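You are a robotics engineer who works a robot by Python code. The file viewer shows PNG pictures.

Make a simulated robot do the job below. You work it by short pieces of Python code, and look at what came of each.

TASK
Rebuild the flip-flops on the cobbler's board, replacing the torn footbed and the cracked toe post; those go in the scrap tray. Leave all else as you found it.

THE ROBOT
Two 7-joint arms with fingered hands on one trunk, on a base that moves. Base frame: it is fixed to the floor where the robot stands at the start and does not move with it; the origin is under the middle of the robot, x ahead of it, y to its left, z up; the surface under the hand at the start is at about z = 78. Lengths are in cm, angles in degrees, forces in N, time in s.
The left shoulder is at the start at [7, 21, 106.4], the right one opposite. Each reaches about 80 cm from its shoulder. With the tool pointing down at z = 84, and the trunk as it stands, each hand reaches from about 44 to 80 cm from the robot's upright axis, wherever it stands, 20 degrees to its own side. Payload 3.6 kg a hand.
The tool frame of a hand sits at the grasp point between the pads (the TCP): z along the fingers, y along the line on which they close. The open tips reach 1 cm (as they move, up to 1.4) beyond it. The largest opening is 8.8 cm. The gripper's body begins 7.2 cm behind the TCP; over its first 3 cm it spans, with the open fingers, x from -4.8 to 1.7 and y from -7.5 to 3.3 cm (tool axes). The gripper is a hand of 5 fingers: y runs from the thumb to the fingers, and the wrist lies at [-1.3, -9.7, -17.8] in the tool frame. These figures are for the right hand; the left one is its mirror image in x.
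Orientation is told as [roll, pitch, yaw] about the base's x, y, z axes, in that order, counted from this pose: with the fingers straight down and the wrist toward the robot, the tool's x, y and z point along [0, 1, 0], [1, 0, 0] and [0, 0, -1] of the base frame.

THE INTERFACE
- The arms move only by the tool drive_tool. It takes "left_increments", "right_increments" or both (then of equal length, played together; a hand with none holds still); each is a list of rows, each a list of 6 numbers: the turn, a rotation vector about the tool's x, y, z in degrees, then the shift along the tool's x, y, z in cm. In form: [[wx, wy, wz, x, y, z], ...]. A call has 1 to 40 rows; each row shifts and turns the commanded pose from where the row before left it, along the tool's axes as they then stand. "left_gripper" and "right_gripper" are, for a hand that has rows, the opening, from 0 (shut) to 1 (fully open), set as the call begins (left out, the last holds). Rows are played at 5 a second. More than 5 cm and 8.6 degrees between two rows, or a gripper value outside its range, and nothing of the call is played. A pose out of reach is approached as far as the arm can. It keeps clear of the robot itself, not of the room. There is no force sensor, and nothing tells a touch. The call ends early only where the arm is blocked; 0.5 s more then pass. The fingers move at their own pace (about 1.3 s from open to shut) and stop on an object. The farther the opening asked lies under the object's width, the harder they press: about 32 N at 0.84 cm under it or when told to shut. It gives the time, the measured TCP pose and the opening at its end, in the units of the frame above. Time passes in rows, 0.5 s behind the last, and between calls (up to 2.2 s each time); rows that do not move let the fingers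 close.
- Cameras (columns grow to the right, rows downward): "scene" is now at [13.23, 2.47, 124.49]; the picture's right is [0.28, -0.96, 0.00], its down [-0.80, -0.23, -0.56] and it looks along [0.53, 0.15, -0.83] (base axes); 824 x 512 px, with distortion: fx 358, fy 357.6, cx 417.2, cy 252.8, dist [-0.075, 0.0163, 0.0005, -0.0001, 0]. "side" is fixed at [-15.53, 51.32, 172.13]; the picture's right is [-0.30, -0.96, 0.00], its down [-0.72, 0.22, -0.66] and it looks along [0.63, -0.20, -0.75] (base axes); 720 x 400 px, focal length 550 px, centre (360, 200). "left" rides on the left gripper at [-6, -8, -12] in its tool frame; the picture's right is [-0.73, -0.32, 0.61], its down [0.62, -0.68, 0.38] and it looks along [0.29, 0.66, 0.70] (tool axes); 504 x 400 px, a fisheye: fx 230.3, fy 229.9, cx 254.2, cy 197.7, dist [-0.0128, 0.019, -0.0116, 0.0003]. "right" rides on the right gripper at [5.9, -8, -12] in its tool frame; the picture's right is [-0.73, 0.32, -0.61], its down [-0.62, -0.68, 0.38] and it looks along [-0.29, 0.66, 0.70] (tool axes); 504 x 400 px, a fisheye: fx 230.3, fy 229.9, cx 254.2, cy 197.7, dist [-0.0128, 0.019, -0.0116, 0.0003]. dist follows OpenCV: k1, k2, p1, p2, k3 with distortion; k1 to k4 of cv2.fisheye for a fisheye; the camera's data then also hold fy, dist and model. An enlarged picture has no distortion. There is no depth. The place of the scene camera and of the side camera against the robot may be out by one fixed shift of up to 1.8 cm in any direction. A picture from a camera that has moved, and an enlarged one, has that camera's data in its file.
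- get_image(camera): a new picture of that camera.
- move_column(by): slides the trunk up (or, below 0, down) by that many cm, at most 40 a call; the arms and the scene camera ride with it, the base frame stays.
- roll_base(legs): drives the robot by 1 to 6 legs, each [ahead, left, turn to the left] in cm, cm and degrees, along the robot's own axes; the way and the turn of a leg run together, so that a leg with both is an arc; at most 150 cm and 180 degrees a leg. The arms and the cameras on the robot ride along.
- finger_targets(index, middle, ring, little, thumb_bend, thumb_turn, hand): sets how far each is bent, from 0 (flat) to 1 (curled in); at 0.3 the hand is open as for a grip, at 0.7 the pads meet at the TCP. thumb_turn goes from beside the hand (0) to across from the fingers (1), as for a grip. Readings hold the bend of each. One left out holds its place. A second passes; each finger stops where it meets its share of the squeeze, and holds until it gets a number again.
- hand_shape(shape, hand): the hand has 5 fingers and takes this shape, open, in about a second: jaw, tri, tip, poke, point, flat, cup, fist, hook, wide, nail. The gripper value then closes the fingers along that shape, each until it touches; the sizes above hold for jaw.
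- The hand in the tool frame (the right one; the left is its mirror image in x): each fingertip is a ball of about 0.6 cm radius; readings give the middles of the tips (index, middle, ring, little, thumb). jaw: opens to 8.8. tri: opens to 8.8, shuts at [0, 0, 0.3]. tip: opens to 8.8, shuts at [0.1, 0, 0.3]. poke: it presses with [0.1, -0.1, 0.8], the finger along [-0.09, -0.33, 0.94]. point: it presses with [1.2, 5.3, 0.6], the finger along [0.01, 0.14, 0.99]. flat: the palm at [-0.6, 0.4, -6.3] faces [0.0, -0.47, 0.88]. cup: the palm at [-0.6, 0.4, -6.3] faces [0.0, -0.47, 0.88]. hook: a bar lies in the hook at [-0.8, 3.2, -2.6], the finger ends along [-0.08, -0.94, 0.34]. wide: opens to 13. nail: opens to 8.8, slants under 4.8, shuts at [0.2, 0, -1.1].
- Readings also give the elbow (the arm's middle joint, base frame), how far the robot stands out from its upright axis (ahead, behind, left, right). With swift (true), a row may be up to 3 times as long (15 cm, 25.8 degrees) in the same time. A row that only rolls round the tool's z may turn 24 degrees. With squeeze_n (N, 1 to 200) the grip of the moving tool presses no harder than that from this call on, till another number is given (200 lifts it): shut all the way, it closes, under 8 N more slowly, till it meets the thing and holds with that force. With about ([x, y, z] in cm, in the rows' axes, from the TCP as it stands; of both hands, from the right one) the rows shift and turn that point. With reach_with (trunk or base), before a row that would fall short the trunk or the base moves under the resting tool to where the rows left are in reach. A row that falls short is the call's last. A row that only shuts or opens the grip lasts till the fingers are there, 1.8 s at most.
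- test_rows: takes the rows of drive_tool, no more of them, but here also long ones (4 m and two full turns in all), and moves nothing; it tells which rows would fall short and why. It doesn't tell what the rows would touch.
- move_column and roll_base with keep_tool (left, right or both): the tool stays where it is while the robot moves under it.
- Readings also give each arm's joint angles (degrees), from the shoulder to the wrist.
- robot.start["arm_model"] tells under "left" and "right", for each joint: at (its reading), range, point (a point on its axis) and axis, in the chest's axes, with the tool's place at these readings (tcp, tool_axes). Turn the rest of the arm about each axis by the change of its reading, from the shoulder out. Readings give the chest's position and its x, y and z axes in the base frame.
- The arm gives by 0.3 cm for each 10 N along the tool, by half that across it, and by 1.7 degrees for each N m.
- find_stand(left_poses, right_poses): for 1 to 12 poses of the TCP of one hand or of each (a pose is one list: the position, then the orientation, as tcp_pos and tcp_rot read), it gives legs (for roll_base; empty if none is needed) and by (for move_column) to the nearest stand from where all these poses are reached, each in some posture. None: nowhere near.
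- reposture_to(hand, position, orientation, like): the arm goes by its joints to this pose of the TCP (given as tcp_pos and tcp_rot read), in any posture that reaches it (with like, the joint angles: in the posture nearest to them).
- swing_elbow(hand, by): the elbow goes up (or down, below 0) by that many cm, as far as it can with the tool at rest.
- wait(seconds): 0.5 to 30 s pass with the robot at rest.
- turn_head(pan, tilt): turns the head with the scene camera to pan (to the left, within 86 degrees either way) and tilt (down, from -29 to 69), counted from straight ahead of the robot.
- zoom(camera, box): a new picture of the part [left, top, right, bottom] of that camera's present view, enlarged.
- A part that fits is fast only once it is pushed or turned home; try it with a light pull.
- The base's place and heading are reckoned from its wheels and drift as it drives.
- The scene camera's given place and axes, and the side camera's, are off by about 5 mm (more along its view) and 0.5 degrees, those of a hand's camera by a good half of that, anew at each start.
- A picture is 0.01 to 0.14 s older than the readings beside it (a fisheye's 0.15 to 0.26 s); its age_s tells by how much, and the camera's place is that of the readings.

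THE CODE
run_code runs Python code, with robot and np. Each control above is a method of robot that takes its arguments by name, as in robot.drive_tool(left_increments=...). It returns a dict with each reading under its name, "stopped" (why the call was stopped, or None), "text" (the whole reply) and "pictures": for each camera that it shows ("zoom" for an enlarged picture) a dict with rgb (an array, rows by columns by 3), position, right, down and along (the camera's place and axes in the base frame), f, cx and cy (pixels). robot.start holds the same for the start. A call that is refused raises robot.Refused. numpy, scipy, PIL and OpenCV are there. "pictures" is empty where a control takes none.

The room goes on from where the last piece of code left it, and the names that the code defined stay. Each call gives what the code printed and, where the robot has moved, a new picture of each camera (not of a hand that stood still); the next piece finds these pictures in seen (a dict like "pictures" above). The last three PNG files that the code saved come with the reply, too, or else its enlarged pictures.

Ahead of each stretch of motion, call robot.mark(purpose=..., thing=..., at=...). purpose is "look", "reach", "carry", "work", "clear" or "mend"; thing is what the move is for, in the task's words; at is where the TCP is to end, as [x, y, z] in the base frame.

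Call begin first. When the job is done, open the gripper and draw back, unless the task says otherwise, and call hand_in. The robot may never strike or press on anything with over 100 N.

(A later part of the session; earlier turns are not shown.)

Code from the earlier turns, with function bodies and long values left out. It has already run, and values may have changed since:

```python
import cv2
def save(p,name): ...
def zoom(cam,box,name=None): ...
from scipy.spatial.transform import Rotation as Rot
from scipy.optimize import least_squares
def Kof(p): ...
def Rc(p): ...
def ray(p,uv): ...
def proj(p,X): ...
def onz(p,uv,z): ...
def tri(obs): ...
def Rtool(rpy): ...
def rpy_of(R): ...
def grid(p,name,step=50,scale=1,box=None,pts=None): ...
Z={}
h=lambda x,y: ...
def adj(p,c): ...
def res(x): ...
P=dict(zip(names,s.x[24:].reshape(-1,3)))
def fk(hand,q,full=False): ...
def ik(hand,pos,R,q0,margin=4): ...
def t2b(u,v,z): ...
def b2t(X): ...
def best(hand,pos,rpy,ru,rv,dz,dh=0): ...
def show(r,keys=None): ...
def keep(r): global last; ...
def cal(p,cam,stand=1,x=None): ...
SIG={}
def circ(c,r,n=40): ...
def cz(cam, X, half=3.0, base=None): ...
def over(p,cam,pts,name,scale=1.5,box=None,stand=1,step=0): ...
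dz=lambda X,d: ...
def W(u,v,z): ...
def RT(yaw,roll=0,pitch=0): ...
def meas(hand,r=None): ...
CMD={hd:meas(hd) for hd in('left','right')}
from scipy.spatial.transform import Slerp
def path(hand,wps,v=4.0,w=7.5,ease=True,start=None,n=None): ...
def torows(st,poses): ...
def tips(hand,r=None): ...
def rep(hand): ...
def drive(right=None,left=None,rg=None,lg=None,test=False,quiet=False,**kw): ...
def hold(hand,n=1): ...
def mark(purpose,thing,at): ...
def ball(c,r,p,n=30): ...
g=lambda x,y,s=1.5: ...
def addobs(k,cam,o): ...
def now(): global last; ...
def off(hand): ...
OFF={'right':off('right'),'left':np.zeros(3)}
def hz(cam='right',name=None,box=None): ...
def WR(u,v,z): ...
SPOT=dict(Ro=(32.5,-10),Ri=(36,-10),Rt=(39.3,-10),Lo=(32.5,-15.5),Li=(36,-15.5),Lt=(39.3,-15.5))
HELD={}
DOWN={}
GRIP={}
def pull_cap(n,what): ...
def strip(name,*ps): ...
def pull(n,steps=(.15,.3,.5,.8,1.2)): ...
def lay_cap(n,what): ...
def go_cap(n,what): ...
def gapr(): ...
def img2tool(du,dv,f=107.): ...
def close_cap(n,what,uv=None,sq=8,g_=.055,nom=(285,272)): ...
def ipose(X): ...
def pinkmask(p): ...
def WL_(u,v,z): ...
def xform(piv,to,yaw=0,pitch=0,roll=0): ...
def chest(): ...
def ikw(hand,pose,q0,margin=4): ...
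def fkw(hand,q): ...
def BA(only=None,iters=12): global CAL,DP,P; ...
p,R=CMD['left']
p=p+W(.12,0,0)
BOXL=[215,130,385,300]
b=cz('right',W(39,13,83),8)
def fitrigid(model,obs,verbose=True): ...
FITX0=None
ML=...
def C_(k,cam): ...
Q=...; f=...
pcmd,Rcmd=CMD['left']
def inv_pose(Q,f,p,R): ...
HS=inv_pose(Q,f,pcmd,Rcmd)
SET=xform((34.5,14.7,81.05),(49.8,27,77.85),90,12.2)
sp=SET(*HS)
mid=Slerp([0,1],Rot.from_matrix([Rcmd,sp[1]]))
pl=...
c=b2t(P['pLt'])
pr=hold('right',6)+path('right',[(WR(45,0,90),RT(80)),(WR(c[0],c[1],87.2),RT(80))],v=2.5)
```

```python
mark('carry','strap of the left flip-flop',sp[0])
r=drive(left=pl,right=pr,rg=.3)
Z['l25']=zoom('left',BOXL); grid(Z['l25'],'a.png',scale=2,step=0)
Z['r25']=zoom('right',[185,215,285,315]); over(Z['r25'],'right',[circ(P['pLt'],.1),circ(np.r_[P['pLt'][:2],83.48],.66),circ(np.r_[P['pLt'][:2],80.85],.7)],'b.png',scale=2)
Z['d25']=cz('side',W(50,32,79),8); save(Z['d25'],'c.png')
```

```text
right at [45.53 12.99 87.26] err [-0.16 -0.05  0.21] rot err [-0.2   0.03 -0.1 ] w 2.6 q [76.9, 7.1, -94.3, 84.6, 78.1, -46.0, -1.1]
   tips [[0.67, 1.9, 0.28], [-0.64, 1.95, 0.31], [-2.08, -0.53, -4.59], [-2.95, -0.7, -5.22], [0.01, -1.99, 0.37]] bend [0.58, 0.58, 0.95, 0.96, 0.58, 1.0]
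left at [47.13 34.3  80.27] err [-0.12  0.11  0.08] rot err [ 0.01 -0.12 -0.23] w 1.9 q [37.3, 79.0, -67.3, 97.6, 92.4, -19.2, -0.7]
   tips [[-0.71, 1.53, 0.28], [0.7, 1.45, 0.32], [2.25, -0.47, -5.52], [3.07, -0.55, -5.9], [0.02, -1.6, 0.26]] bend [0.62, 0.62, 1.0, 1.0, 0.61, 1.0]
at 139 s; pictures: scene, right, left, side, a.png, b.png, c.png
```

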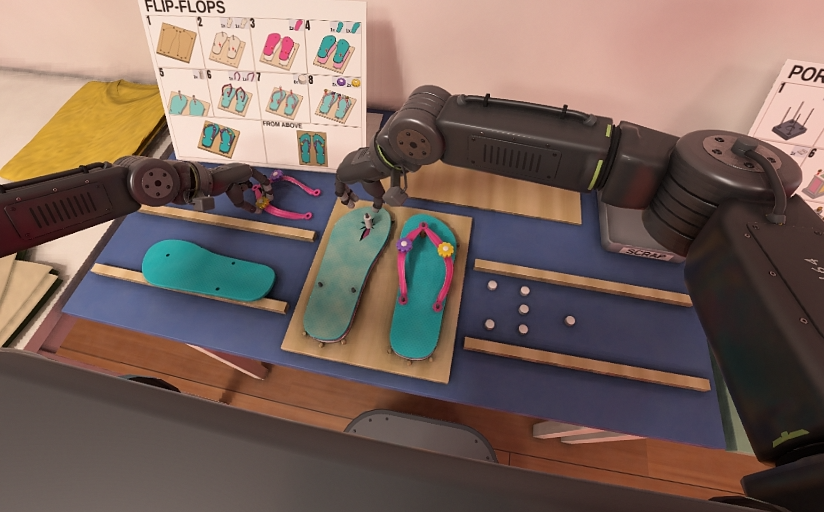

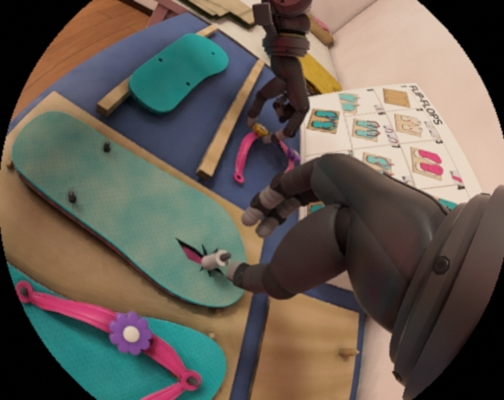

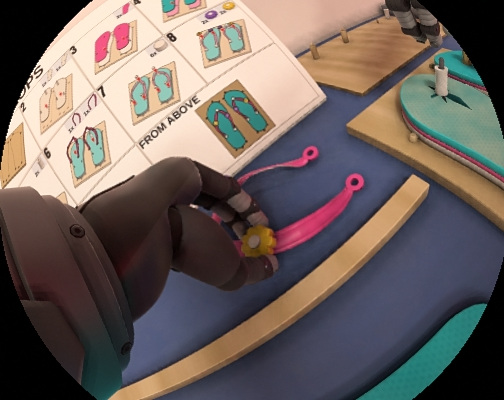

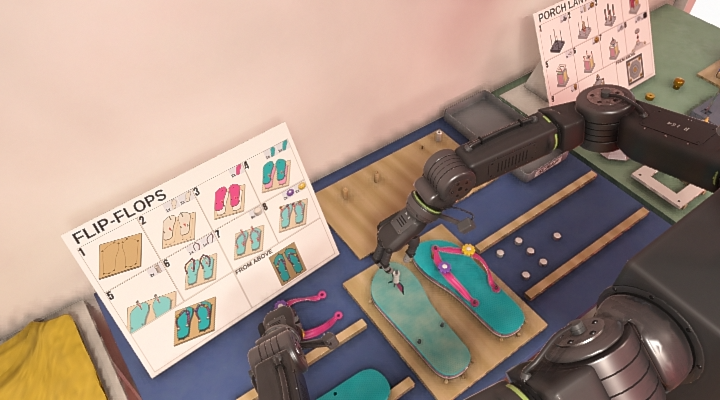

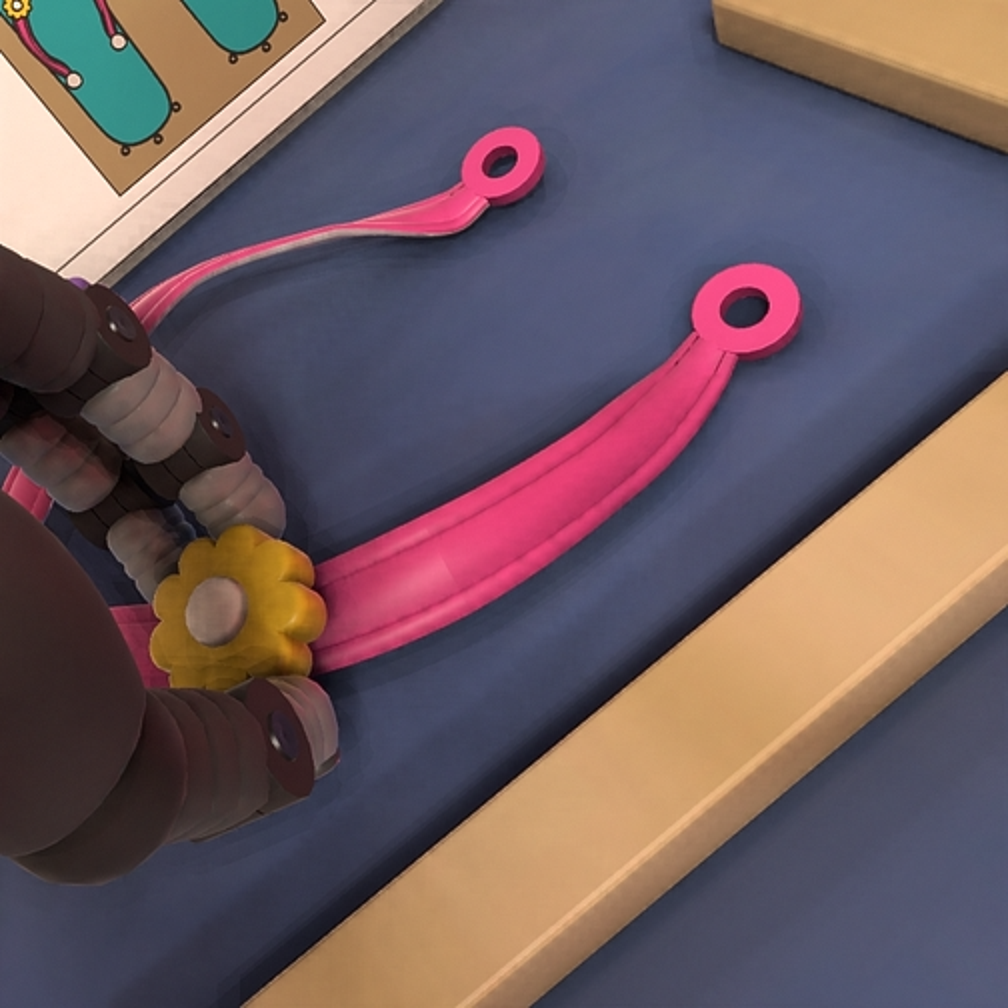

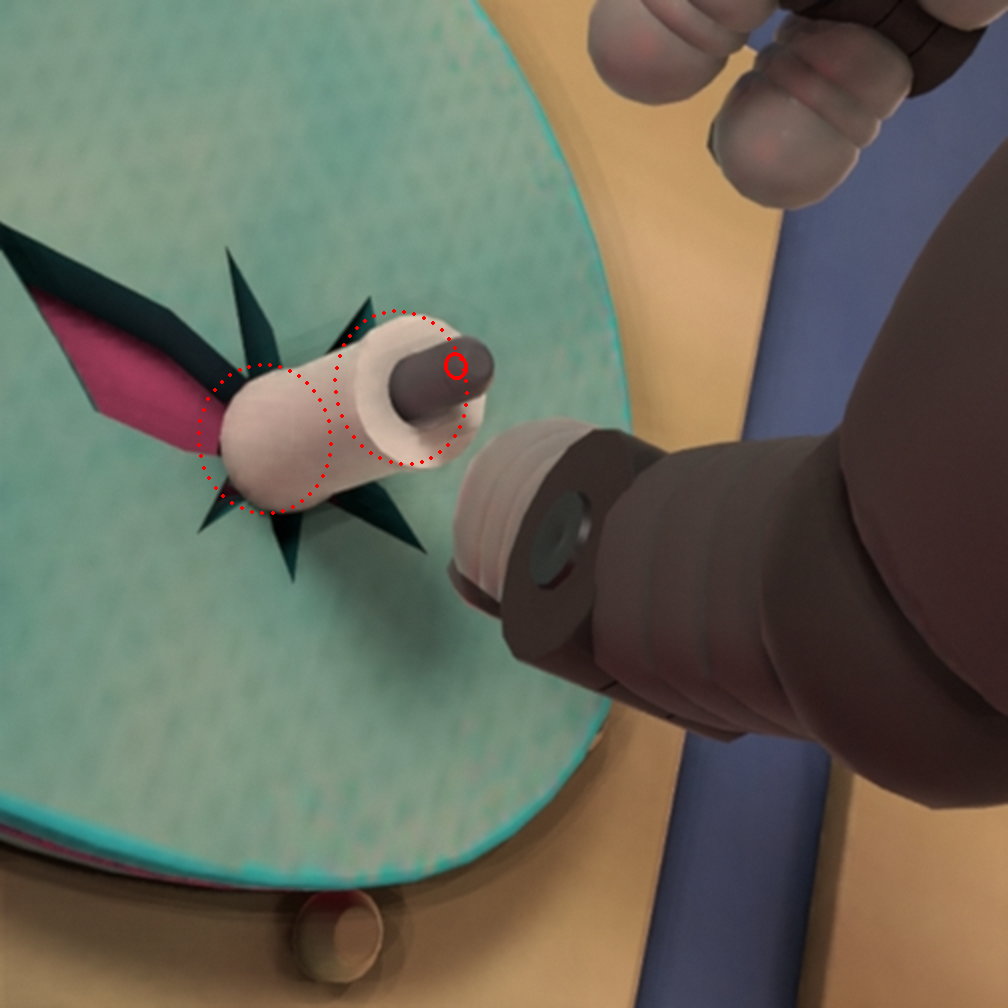

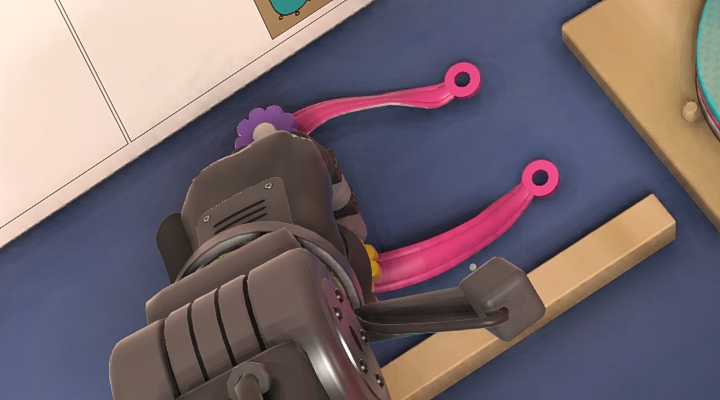

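```python
Z['r25B']=zoom('right',[115,20,245,125]); Z['r25C']=zoom('right',[55,130,130,215]); Z['s25']=zoom('scene',[290,200,410,350]); Z['s25D']=zoom('scene',[125,215,300,325])
DOWN['Lstrap']=(CMD['left'],dict(last),Z['l25'])
mark('clear','strap of the left flip-flop',dz(sp[0],9))
r=drive(left=hold('left',1),lg=.44,quiet=True); Z['l26']=zoom('left',BOXL)
mark('reach','toe post of the left flip-flop',W(c[0],c[1],83))
pl=path('left',[(dz(sp[0],3),sp[1]),(WL_(36,37,89),RT(0))],n=8)
pr=[(WR(c[0]+.05,c[1]-.02,z_),RT(80)) for z_ in(86.6,85.6,84.6,83.7,83.2,83.0)]
r=drive(left=pl,right=pr)
Z['r26']=hz(); strip('a.png',Z['l26'],Z['r26'])
Z['s26']=cz('scene',W(50,31,79),8); save(Z['s26'],'b.png')
Z['s26B']=cz('scene',W(c[0],c[1],83),3); save(Z['s26B'],'c.png')
```

```text
right at [45.4  13.02 83.01] err [-0.34  0.01  0.16] rot err [-0.2   0.03 -0.1 ] w 2.6 q [73.1, 6.0, -97.3, 80.7, 76.6, -41.7, -3.3]
   tips [[0.67, 1.9, 0.28], [-0.64, 1.95, 0.31], [-2.08, -0.53, -4.59], [-2.95, -0.7, -5.22], [0.01, -1.99, 0.37]] bend [0.58, 0.58, 0.95, 0.96, 0.58, 1.0]
left at [35.9  36.92 89.17] err [-0.02 -0.    0.2 ] rot err [-0.  -0.  -0.1] w 3.91 q [44.5, 106.1, -74.0, 132.3, 45.0, -33.2, 54.6]
   tips [[-0.67, 2.46, 0.27], [0.77, 2.56, 0.35], [2.1, -0.53, -4.64], [3.06, -0.72, -5.18], [0.02, -2.56, 0.21]] bend [0.53, 0.53, 0.95, 0.96, 0.51, 1.0]
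at 145 s; pictures: scene, right, left, side, a.png, b.png, c.png
```

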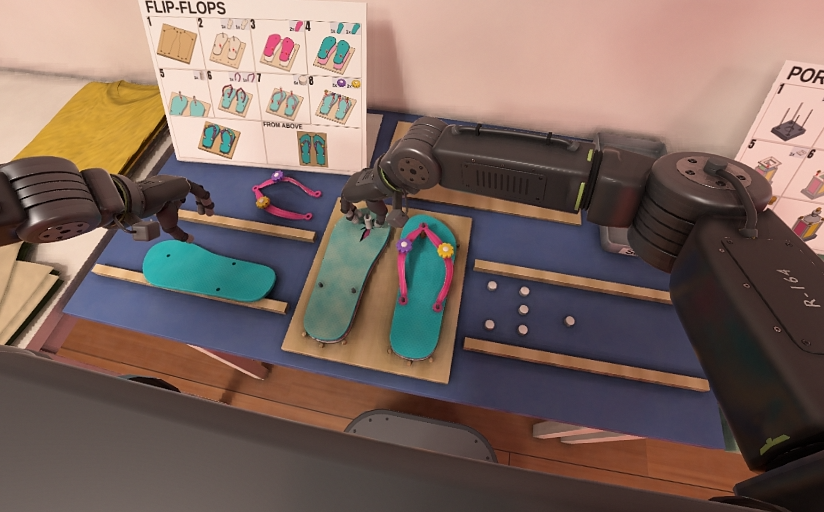

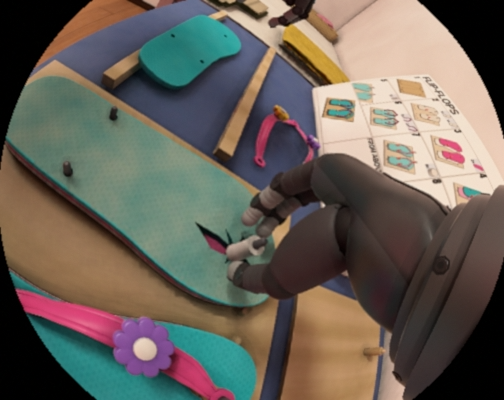

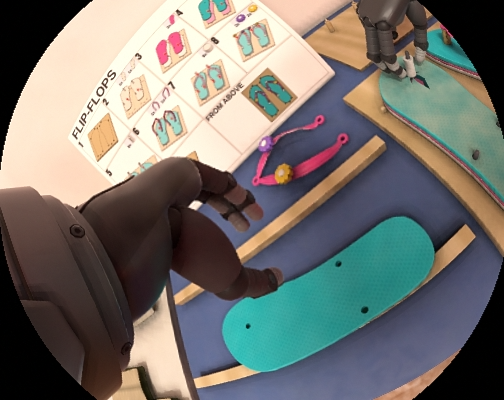

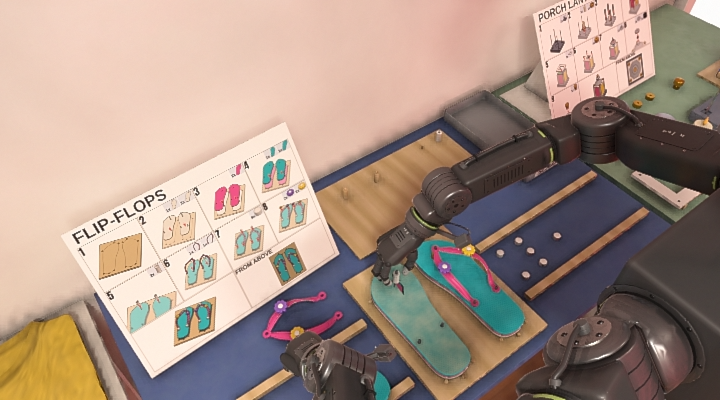

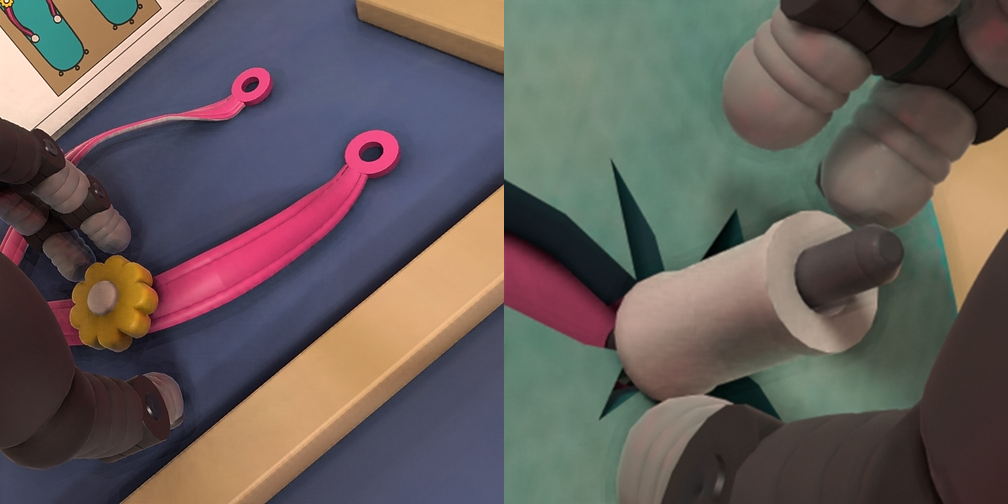

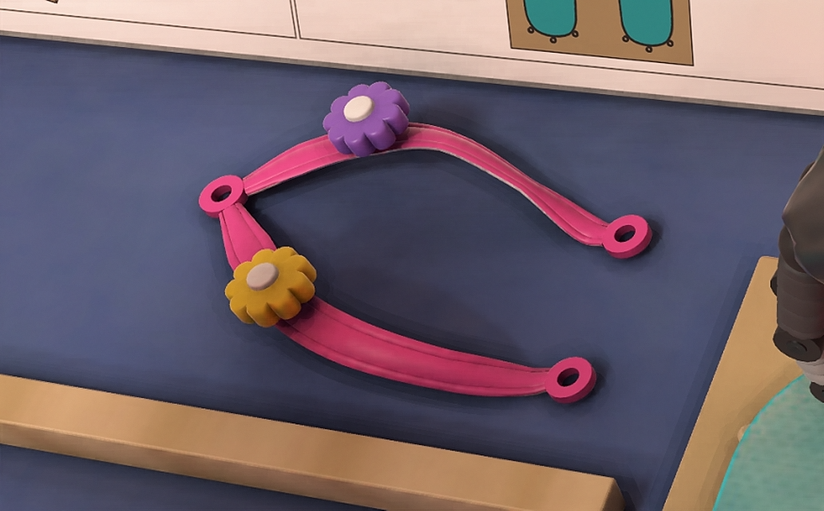

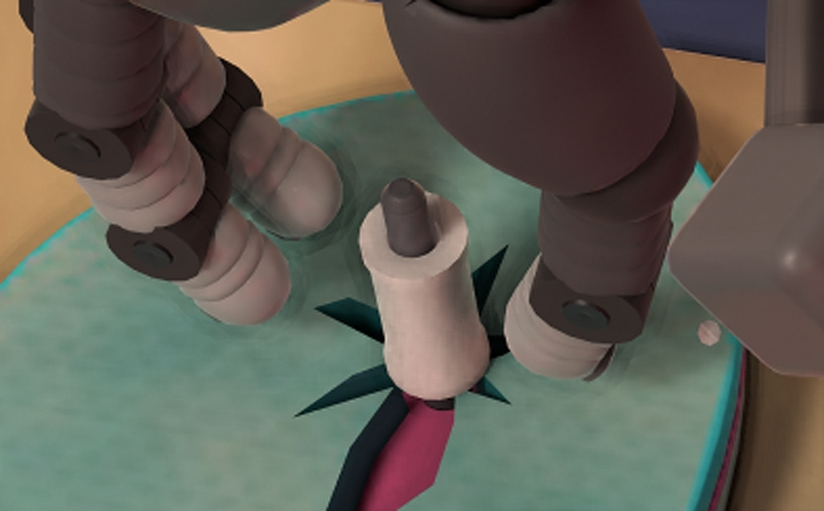

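```python
Z['l26D']=zoom('left',[215,200,450,385]); Z['l26S']=zoom('left',[240,100,360,200])
p,R=CMD['right']; p=p+R@img2tool(6,22)
mark('work','toe post of the left flip-flop',dz(p,4.5))
r=drive(right=[(p,R)]*6,rg=.025,squeeze_n=6); GRIP['Lpost']=(CMD['right'],dict(last),hz())
if gapr()>1.3:
    r=drive(right=[(dz(p,e),R) for e in(.15,.35,.6,1.0)]); HELD['Lpost']=hz()
    strip('a.png',GRIP['Lpost'][2],HELD['Lpost'])
z=cz('scene',W(c[0],c[1],83),3); save(z,'b.png')
```

```text
right at [45.59 12.71 82.94] err [-0.27 -0.12  0.09] rot err [-0.2   0.03 -0.1 ] w 0.76 q [73.1, 6.3, -97.2, 80.7, 76.9, -41.8, -3.8]
   tips [[0.6, 0.91, 0.26], [-0.69, 0.78, 0.26], [-2.05, -0.62, -5.06], [-3.03, -0.72, -5.64], [0.05, -1.03, 0.22]] bend [0.68, 0.69, 0.99, 1.0, 0.66, 1.0]
right at [45.63 12.66 83.94] err [-0.22 -0.17  0.09] rot err [-0.2   0.03 -0.1 ] w 0.74 q [74.0, 6.8, -96.6, 81.9, 77.0, -42.6, -3.1]
   tips [[0.6, 0.91, 0.26], [-0.69, 0.78, 0.26], [-2.17, -0.4, -5.49], [-3.16, -0.47, -5.9], [0.05, -1.03, 0.22]] bend [0.67, 0.68, 1.0, 1.0, 0.66, 1.0]
at 148 s; pictures: scene, right, side, a.png, b.png
```

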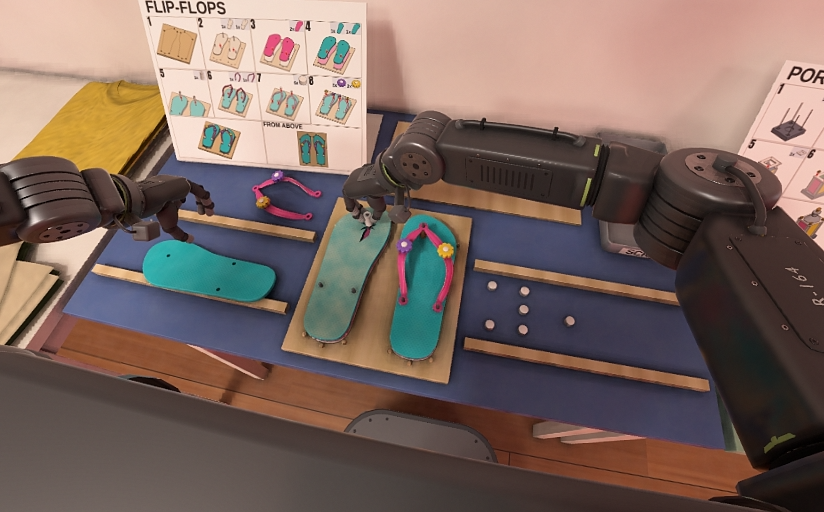

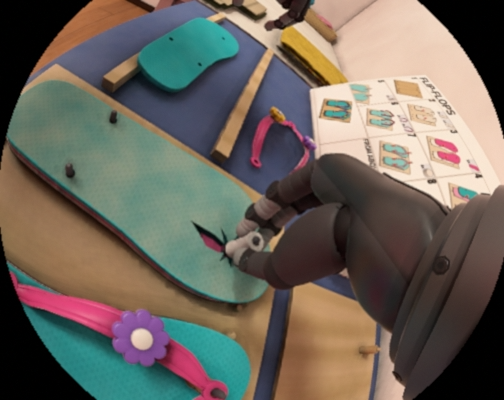

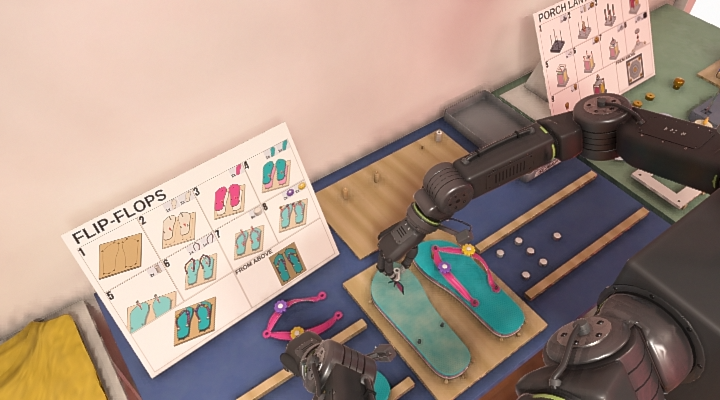

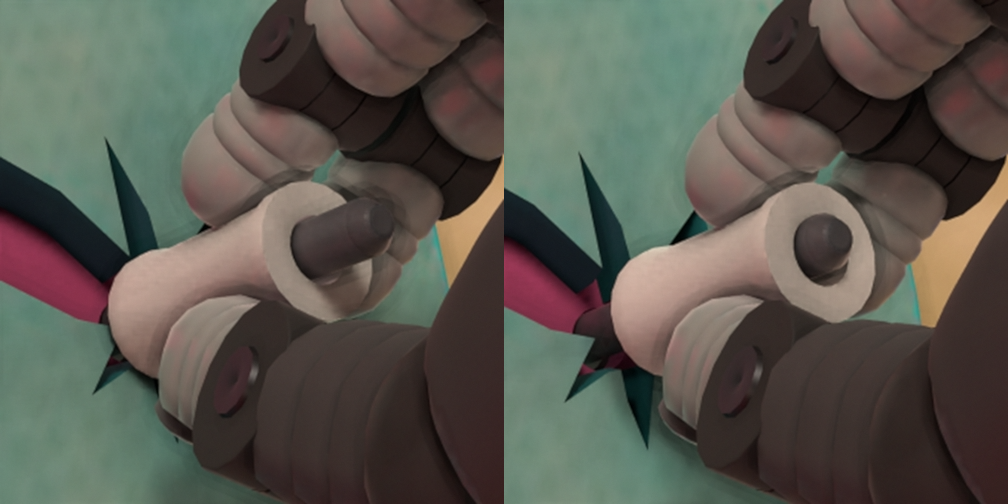

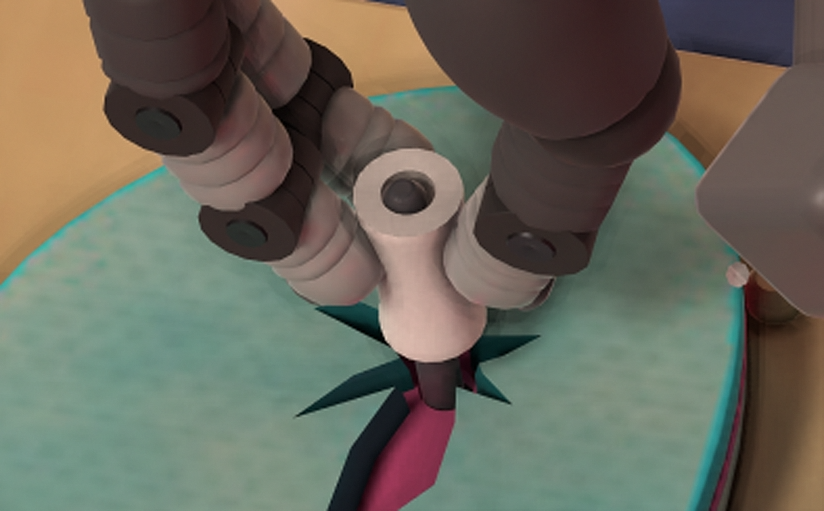

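```python
SPOT['post']=(46.5,-9.5); u,v=SPOT['post']; OFF['right']=t2b(-.22,-.15,.14)
mark('carry','toe post of the left flip-flop',W(u,v,79.9))
pr=[(dz(p,e),R) for e in(1.6,2.4,3.2,4.1)]; 
pr+=path('right',[(dz(p,5.6),R),(WR(47,3,89.3),R),(WR(u,v+1,86),R),(WR(u,v,82),R)],v=3.5,start=pr[-1],ease=False)+[(WR(u,v,z_),R) for z_ in(80.9,80.25,79.98,79.88)]
r=drive(right=pr); a=hz()
z=cz('scene',W(u,v,79),3); strip('a.png',a); save(z,'b.png')
```

```text
right at [46.5  -9.62 80.01] err [-0.22 -0.27  0.27] rot err [-0.2   0.03 -0.1 ] w 0.74 q [68.4, 41.5, -95.2, 97.9, 89.0, -39.5, -30.3]
   tips [[0.6, 0.91, 0.26], [-0.69, 0.78, 0.26], [-2.17, -0.4, -5.49], [-3.16, -0.47, -5.9], [0.05, -1.03, 0.22]] bend [0.68, 0.69, 1.0, 1.0, 0.66, 1.0]
at 151 s; pictures: scene, right, side, a.png, b.png
```

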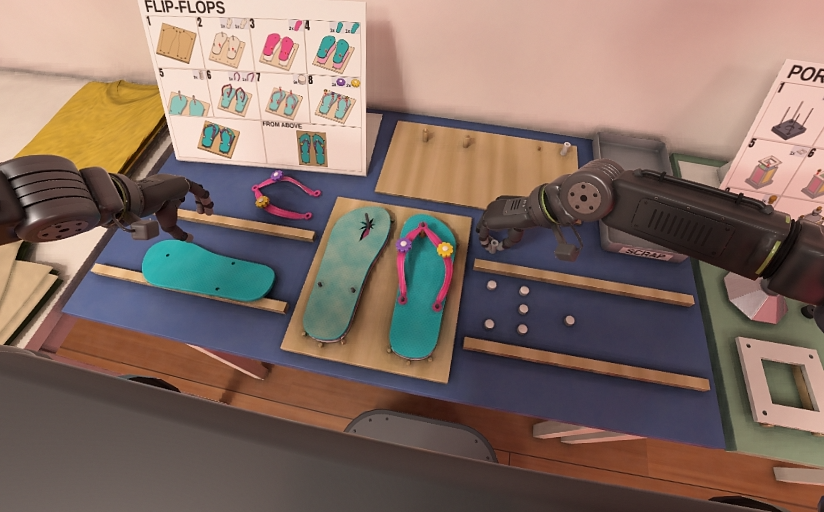

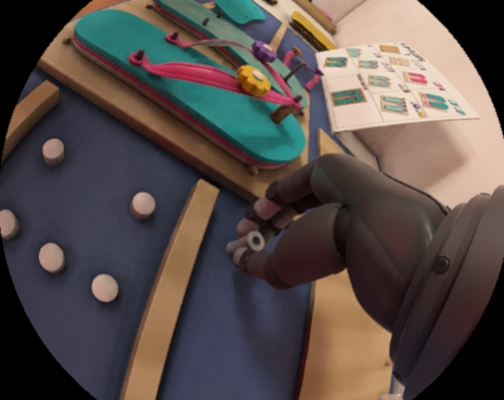

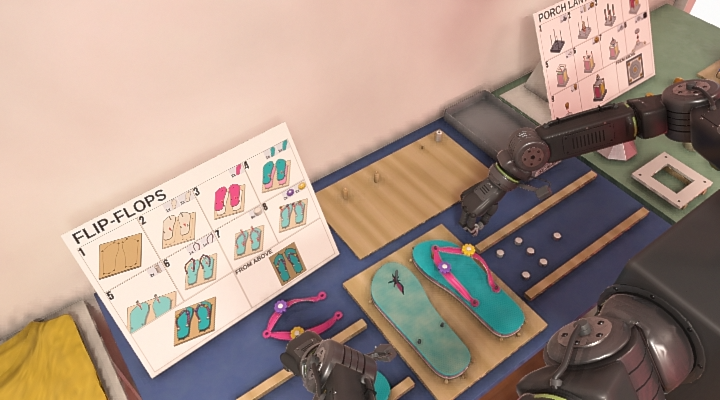

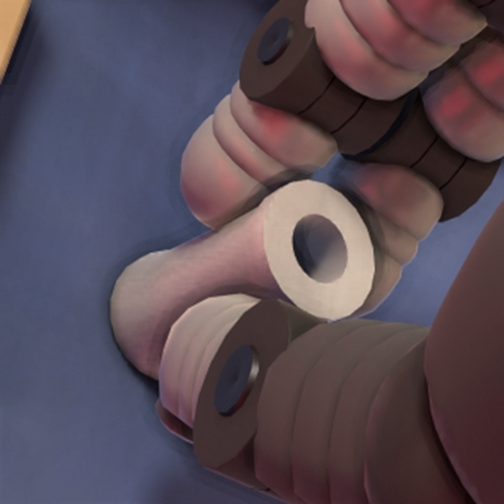

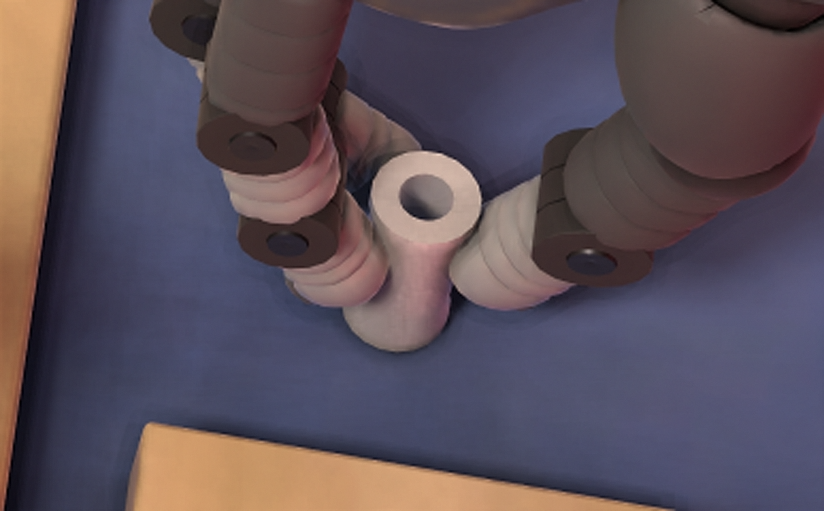

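```python
mark('clear','toe post of the left flip-flop',W(u,v,79.9))
r=drive(right=hold('right',1),rg=.3,quiet=True); DOWN['post']=(CMD['right'],dict(last),hz())
Z['s27']=zoom('scene',[285,198,415,352]); Z['s27T']=Z['s2E']
grid(Z['s27'],'a.png',scale=1.8,step=0); save(Z['s27T'],'b.png'); grid(Z['l26D'],'c.png',scale=2,step=0)
```

```text
at 153 s; pictures: scene, right, side, a.png, b.png, c.png
```

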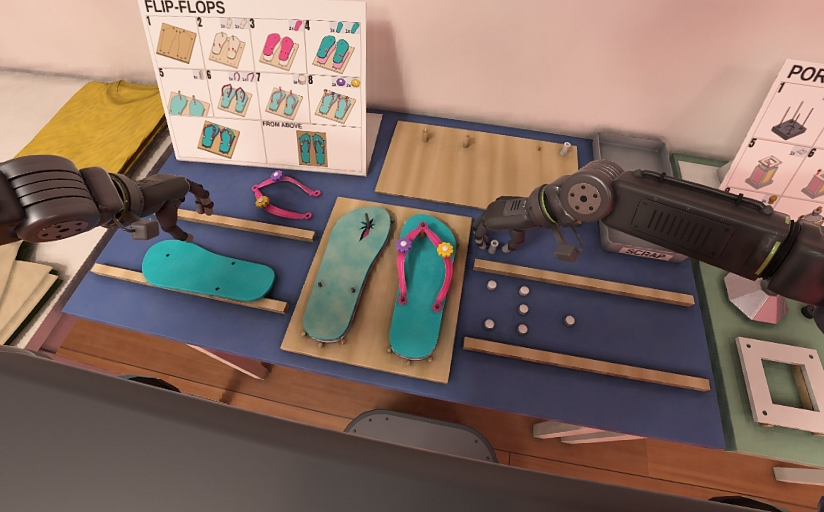

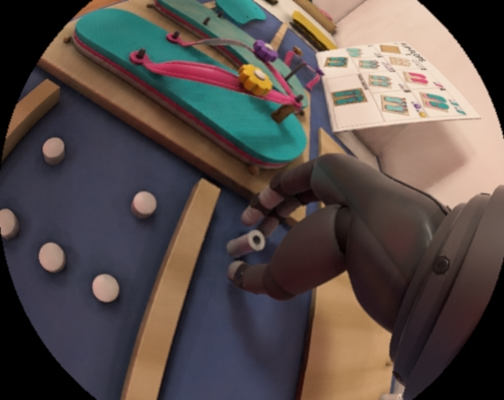

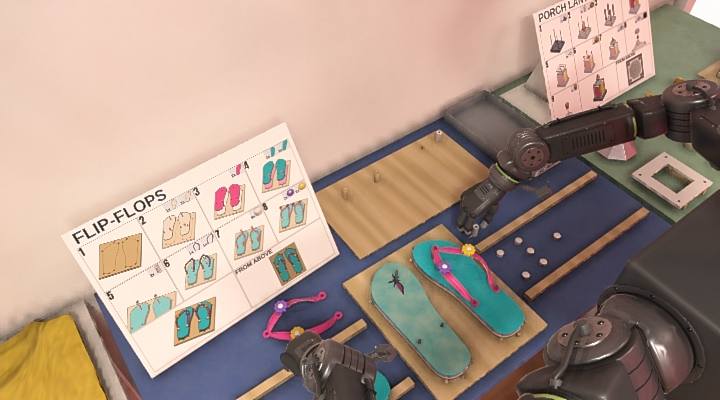

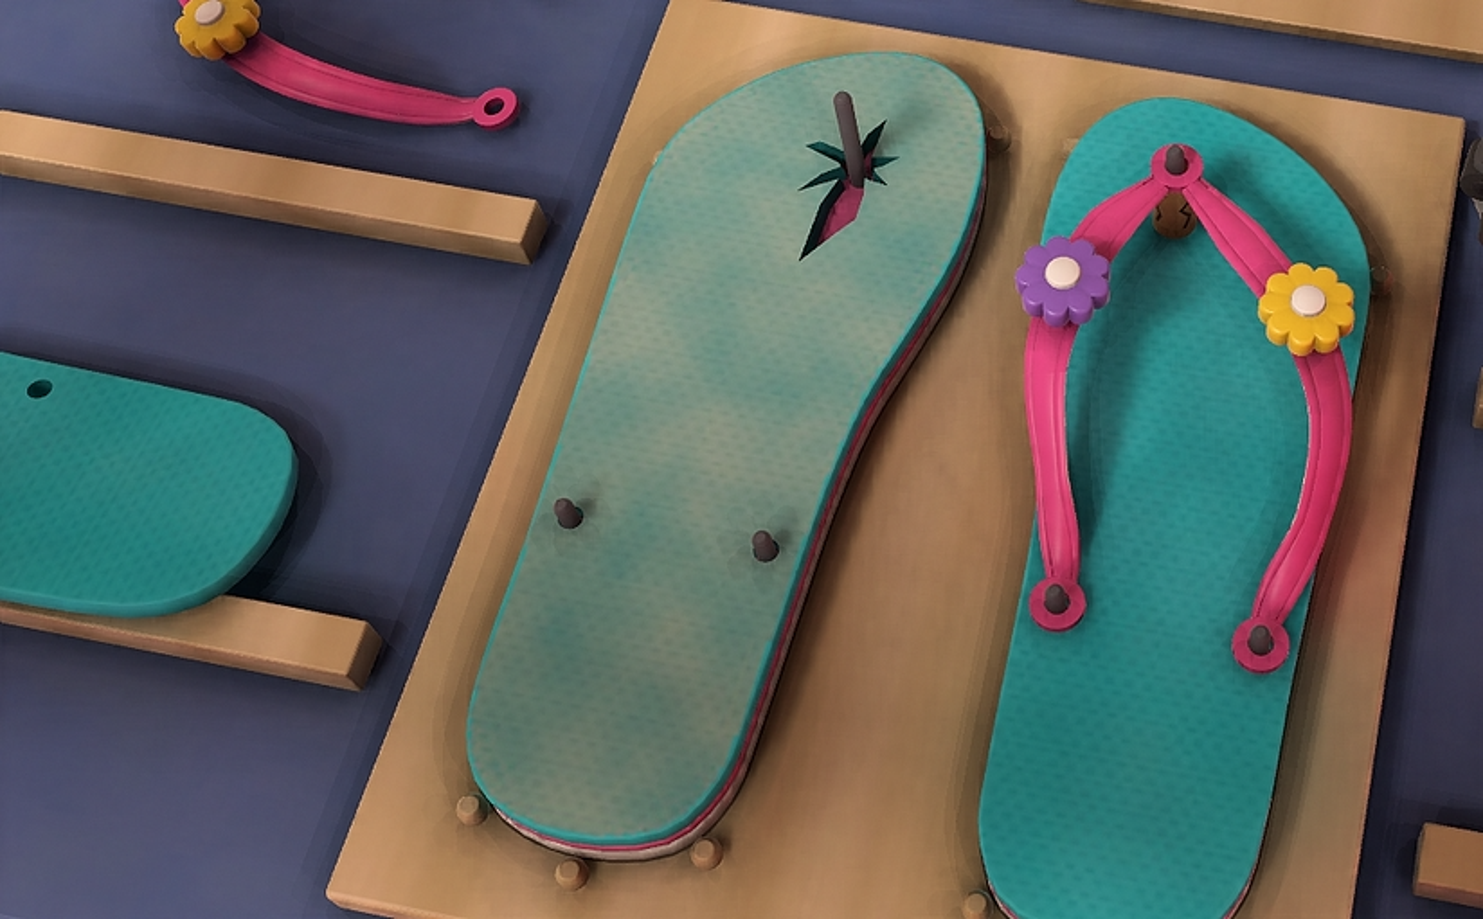

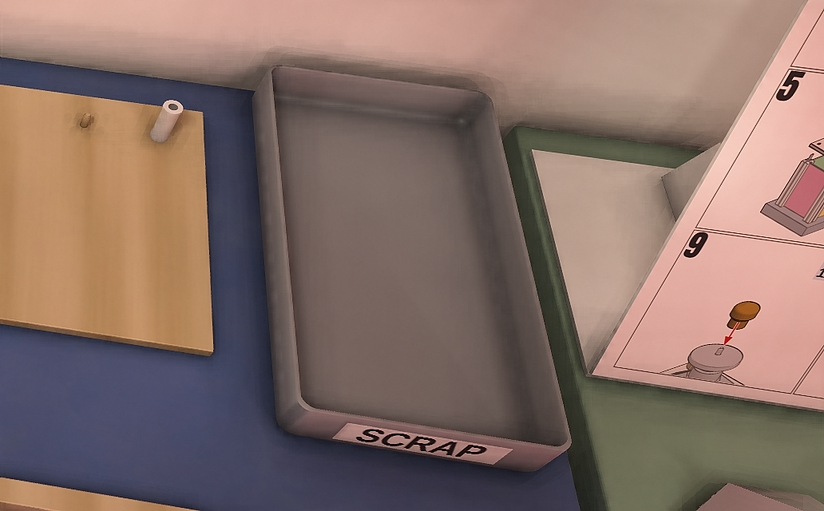

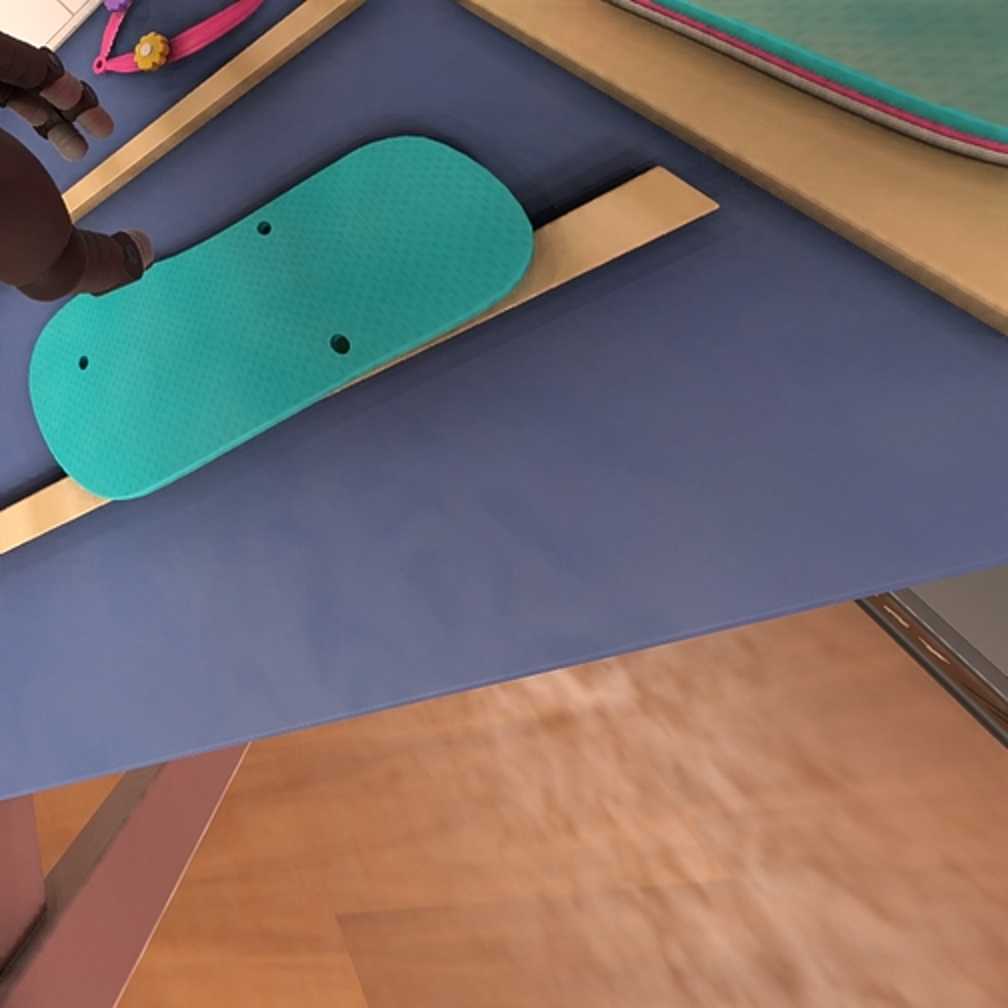

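```python
addobs('s27','scene',dict(pLt=g(842,96,1.8),pLo=g(563,504,1.8),pLi=g(762,537,1.8),pRt=g(1175,150,1.8),pRi=g(1057,590,1.8),pRo=g(1261,630,1.8),Rp=g(1062,271,1.8),Ry=g(1308,299,1.8),bNL=g(327,892,1.8),bFR=g(1464,119,1.8),hi=g(40,388,1.8)))
addobs('l26D','left',dict(hi=h(264,228),ho=h(340,344),ht=h(84,362)))
addobs('r25','right',dict(pLt=h(481,362))); SIG['r25']=2
addobs('r26','right',dict(pLt=(384,247))); SIG['r26']=2
BA(only=['pLt','pLo','pLi','hi','ho','ht'])
def rect(p,origin,ea,eb,ra,rb,step=.02):
    A,B=np.meshgrid(np.arange(*ra,step),np.arange(*rb,step),indexing='ij')
    X=origin+A[...,None]*ea+B[...,None]*eb; uv=proj(p,X.reshape(-1,3)).reshape(A.shape+(2,)).astype(np.float32)
    return cv2.remap(p['rgb'],uv[...,0],uv[...,1],cv2.INTER_LINEAR)
im=rect(C_('s27','scene'),W(0,0,80.72),W(1,0,0),W(0,1,0),(23,52),(8,21)).astype(float)
m=(im[...,1]>im[...,0]*1.0)&(im[...,1]>40)
for u_ in np.arange(25,50.5,1):
    i=int((u_-23)/.02); j=np.nonzero(m[i,20:])[0]+20
    print(u_,round(8+j.min()*.02,2),round(8+j.max()*.02,2),round((j.max()-j.min())*.02,2),end=' | ')
j=np.nonzero(m[:,200:450].any(1))[0]; print('\nlength',23+j.min()*.02,23+j.max()*.02)
pt=cal(Z['s27T'],'scene')
for z_ in(81,81.5): print(z_,b2t(onz(pt,[(272,66),(490,93),(572,447),(298,404)],z_)))
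print('base',b2t(onz(pt,[(281,433),(537,472),(252,92)],77.8)))
# layer heights from the side views
pc=C_('r8C','right'); k='l26D'
over(Z['l21'],'left',[[W(u_,18.55,z_)] for u_ in(37,38,39) for z_ in(79.05,79.5,80,80.5,80.8)],'a.png',scale=2)
over(Z['l24'],'left',[[W(u_,18.5+(u_-33)*.05,z_)] for u_ in(33,35,37) for z_ in(79.05,79.5,80,80.5,80.8)],'a.png',scale=5,box=[290,150,504,340])
```

```text
cost 201.7 it 4
[[-0.15 -0.17  0.4   0.15  0.14  0.54]
 [ 0.57  0.09  0.45  0.11  0.12  0.09]
 [ 0.07 -0.29 -0.25 -0.04 -0.42 -0.09]
 [-0.17 -0.28  0.37  0.28 -0.04  0.02]
 [-0.06 -1.04 -0.54 -0.04  0.02  0.03]]
pLt [45.51 12.85 84.39] [0.03 0.03 0.05]
pLo [32.81 17.5  81.81] [0.03 0.03 0.05]
pLi [32.89 12.03 81.8 ] [0.02 0.03 0.05]
hi [34.56 34.64 79.09] [0.04 0.05 0.07]
ho [29.15 34.53 80.03] [0.04 0.05 0.06]
ht [33.69 47.28 79.21] [0.05 0.08 0.08]
sA {'Li': [-2.5, -0.7]}
r9D {'cT': [2.5, 0.8]}
r9B {'eLi': [3.3, -0.7]}
l21 {'Ly2': [-1.8, -6.2]}
r25 {'pLt': [-4.3, 0.3]}
25.0 12.28 20.98 8.7 | 26.0 11.56 20.98 9.42 | 27.0 11.26 20.98 9.72 | 28.0 11.18 20.76 9.58 | 29.0 11.12 20.68 9.56 | 30.0 11.08 20.98 9.9 | 31.0 11.04 20.98 9.94 | 32.0 11.0 20.98 9.98 | 33.0 10.96 20.98 10.02 | 34.0 10.92 20.98 10.06 | 35.0 10.84 20.98 10.14 | 36.0 10.76 20.98 10.22 | 37.0 10.62 20.98 10.36 | 38.0 10.44 20.98 10.54 | 39.0 10.16 20.98 10.82 | 40.0 9.88 20.98 11.1 | 41.0 9.6 20.92 11.32 | 42.0 9.32 20.82 11.5 | 43.0 9.14 20.98 11.84 | 44.0 9.04 20.98 11.94 | 45.0 9.02 20.98 11.96 | 46.0 9.08 20.98 11.9 | 47.0 9.24 20.98 11.74 | 48.0 9.52 20.98 11.46 | 49.0 10.14 20.98 10.84 | 50.0 20.34 20.98 0.64 | 
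length 24.34 51.980000000000004
81 [[ 78.66 -29.39  81.  ]
 [ 78.81 -43.93  81.  ]
 [ 50.38 -43.86  81.  ]
 [ 50.37 -29.05  81.  ]]
81.5 [[ 78.02 -29.13  81.5 ]
 [ 78.17 -43.53  81.5 ]
 [ 50.02 -43.46  81.5 ]
 [ 50.   -28.79  81.5 ]]
base [[ 50.41 -29.55  77.8 ]
 [ 50.55 -44.07  77.8 ]
 [ 79.64 -29.45  77.8 ]]
at 153 s; pictures: a.png
```

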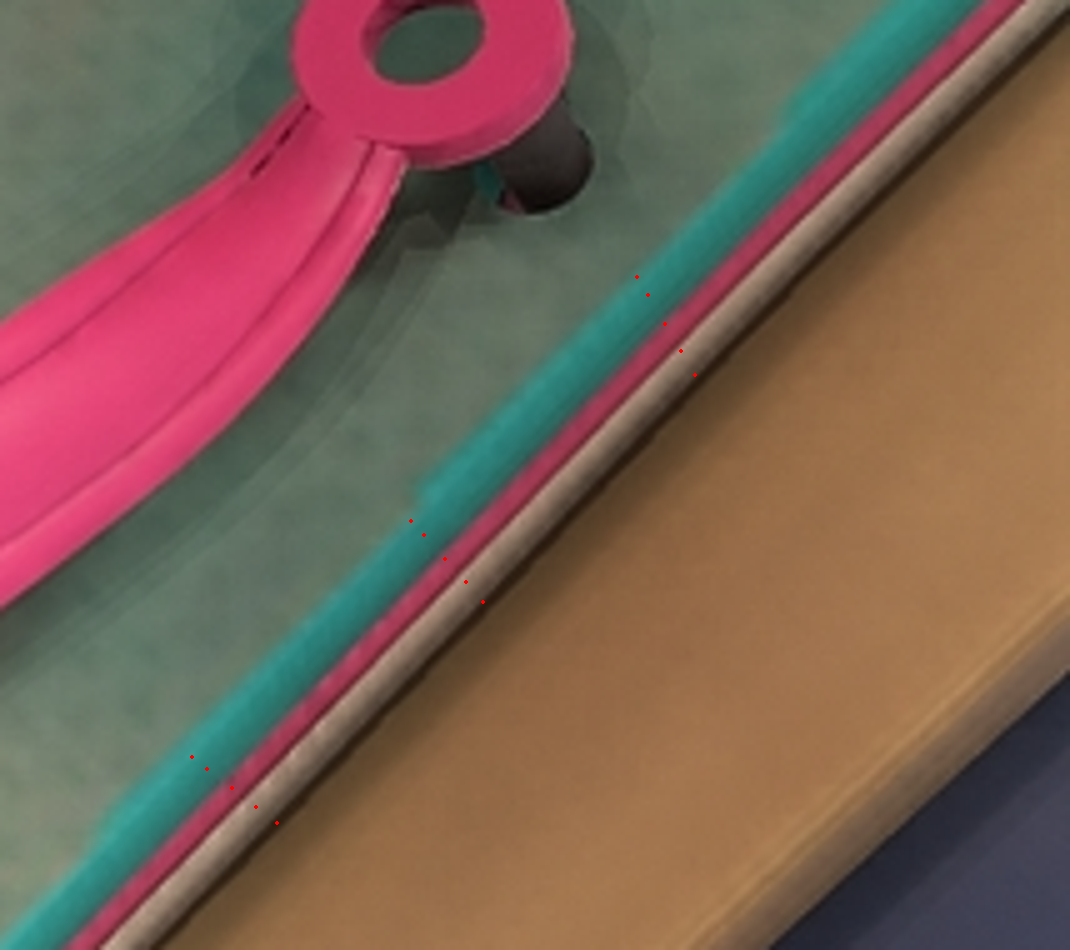

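```python
m=(im[...,1]>im[...,0]*1.0)&(im[...,1]>40)&(im[...,1]>im[...,2]*.95); m[:,590:]=False
OUT={}
for u_ in np.arange(25,50,1):
    i=int((u_-23)/.02); j=np.nonzero(m[i,20:])[0]+20; OUT[u_]=(8+j.min()*.02,8+j.max()*.02)
    print(u_,round(8+j.min()*.02,2),round(8+j.max()*.02,2),end=' | ')
j=np.nonzero(m[:,200:450].any(1))[0]; print('\nlength',23+j.min()*.02,23+j.max()*.02)
def ikd(hand,pose,q0,dzz=0,margin=3):
    return ikw(hand,(dz(pose[0],-dzz),pose[1]),q0,margin)
qr=last['right_joint angles']
for dzz in(0,-5,-8,-11):
    print('trunk',dzz,'post',ikd('right',(W(73.1,-22.4,80.9),RT(10)),[60,10,-40,30,30,-48,10],dzz)[:2])
    for pit in(-8,-13,-17):
        q,e,_=ikd('right',(W(63,-35.7,79.3+(-pit-8)*.2),RT(86,0,pit)),[80,35,-100,40,120,-60,-80],dzz); print('  ',pit,q,round(e,2))
```

```text
25 12.28 17.36 | 26 11.56 18.06 | 27 11.26 18.42 | 28 11.18 18.54 | 29 11.12 18.6 | 30 11.1 18.62 | 31 11.04 18.62 | 32 11.0 18.6 | 33 10.96 18.64 | 34 10.92 18.68 | 35 10.84 18.7 | 36 10.76 18.74 | 37 10.64 18.78 | 38 10.46 18.8 | 39 10.16 18.84 | 40 9.88 18.88 | 41 9.6 18.92 | 42 9.32 18.94 | 43 9.16 18.96 | 44 9.04 18.94 | 45 9.02 18.78 | 46 9.08 18.44 | 47 9.24 17.8 | 48 9.52 16.88 | 49 10.14 15.54 | 
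length 24.34 49.980000000000004
trunk 0 post (array([ 64.18,   7.88, -36.5 ,  21.62,  40.  , -44.65,  -6.37]), np.float64(0.011651381383694053))
   -8 [  69.89   26.7   -88.46   12.65  133.28  -73.06 -115.69] 1.15
   -13 [  70.01   27.69  -86.68   13.35  133.79  -72.47 -118.78] 0.02
   -17 [  69.51   38.34  -86.78   34.29  132.9   -62.68 -113.76] 0.01
trunk -5 post (array([ 62.9 ,  12.79, -36.98,  37.26,  37.6 , -55.29,   0.73]), np.float64(0.01526200361629547))
   -8 [  76.12   27.2   -99.79   12.64  142.4   -78.   -113.35] 0.15
   -13 [  75.09   39.12  -89.14   35.74  131.4   -68.16 -106.94] 0.02
   -17 [  75.1    44.    -88.8    44.79  130.96  -62.67 -106.2 ] 0.01
trunk -8 post (array([ 64.04,  14.21, -36.85,  41.81,  37.5 , -59.92,   2.49]), np.float64(0.014777865205043528))
   -8 [  78.07   33.7   -90.32   25.3   131.27  -76.96 -105.79] 0.01
   -13 [  78.46   41.81  -89.99   40.76  130.52  -68.79 -103.02] 0.01
   -17 [  78.63   46.11  -89.74   48.62  130.12  -63.72 -102.63] 0.0
trunk -11 post (array([ 65.84,  15.09, -36.65,  44.71,  37.73, -63.98,   3.54]), np.float64(0.004080416889556724))
   -8 [  81.35   36.97  -91.03   31.63  130.52  -77.17 -101.51] 0.01
   -13 [ 81.9   43.65 -90.71  44.13 129.87 -70.06 -99.74] 0.0
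   -17 [ 82.1   47.6  -90.25  51.28 129.27 -65.34 -99.46] 0.0
at 153 s; pictures: none, as the robot has not moved
```

```python
GF=(W(35.5,14.8,80.97),RT(89,0,-9)); OFF['right']=t2b(-.2,-.15,.15)
mark('reach','torn footbed',GF[0])
p,R=CMD['right']
r=drive(right=path('right',[(dz(p,3.3),R),(WR(45,-6,87.5),R)],v=3.3,ease=False),quiet=True) if False else None
pr=path('right',[(dz(p,3.5),R),(WR(44.5,-5,88.3),RT(82,0,-2)),(WR(36.5,12.5,88),GF[1]),(dz(GF[0],3.5)-OFF['right'],GF[1])],v=3.8)
r=drive(right=pr,rg=1.0)
print(b2t(tips('right'))[[0,1,4]])
Z['r28']=zoom('right',[150,160,330,340]); over(Z['r28'],'right',[[W(u_,v_,80.75) for u_,vs in OUT.items() for v_ in vs],circ(P['pLi'],.1),circ(P['pLo'],.1)],'a.png',scale=2)
z=cz('scene',W(46.5,-9.6,79),3); save(z,'b.png'); Z['s28']=z
```

```text
right at [35.46 14.72 84.46] err [-0.24 -0.23  0.14] rot err [-0.05  0.2  -0.31] w 8.59 q [71.0, 5.9, -98.2, 102.7, 51.5, -50.1, 14.9]
   tips [[0.78, 4.96, 0.31], [-0.66, 5.01, 0.31], [-2.12, -0.5, -4.68], [-3.01, -0.67, -5.24], [0.0, -4.99, 0.16]] bend [0.3, 0.3, 0.95, 0.96, 0.32, 0.97]
[[34.84 19.7  84.04]
 [36.27 19.71 84.26]
 [35.37  9.73 84.29]]
at 155 s; pictures: scene, right, side, a.png, b.png
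```

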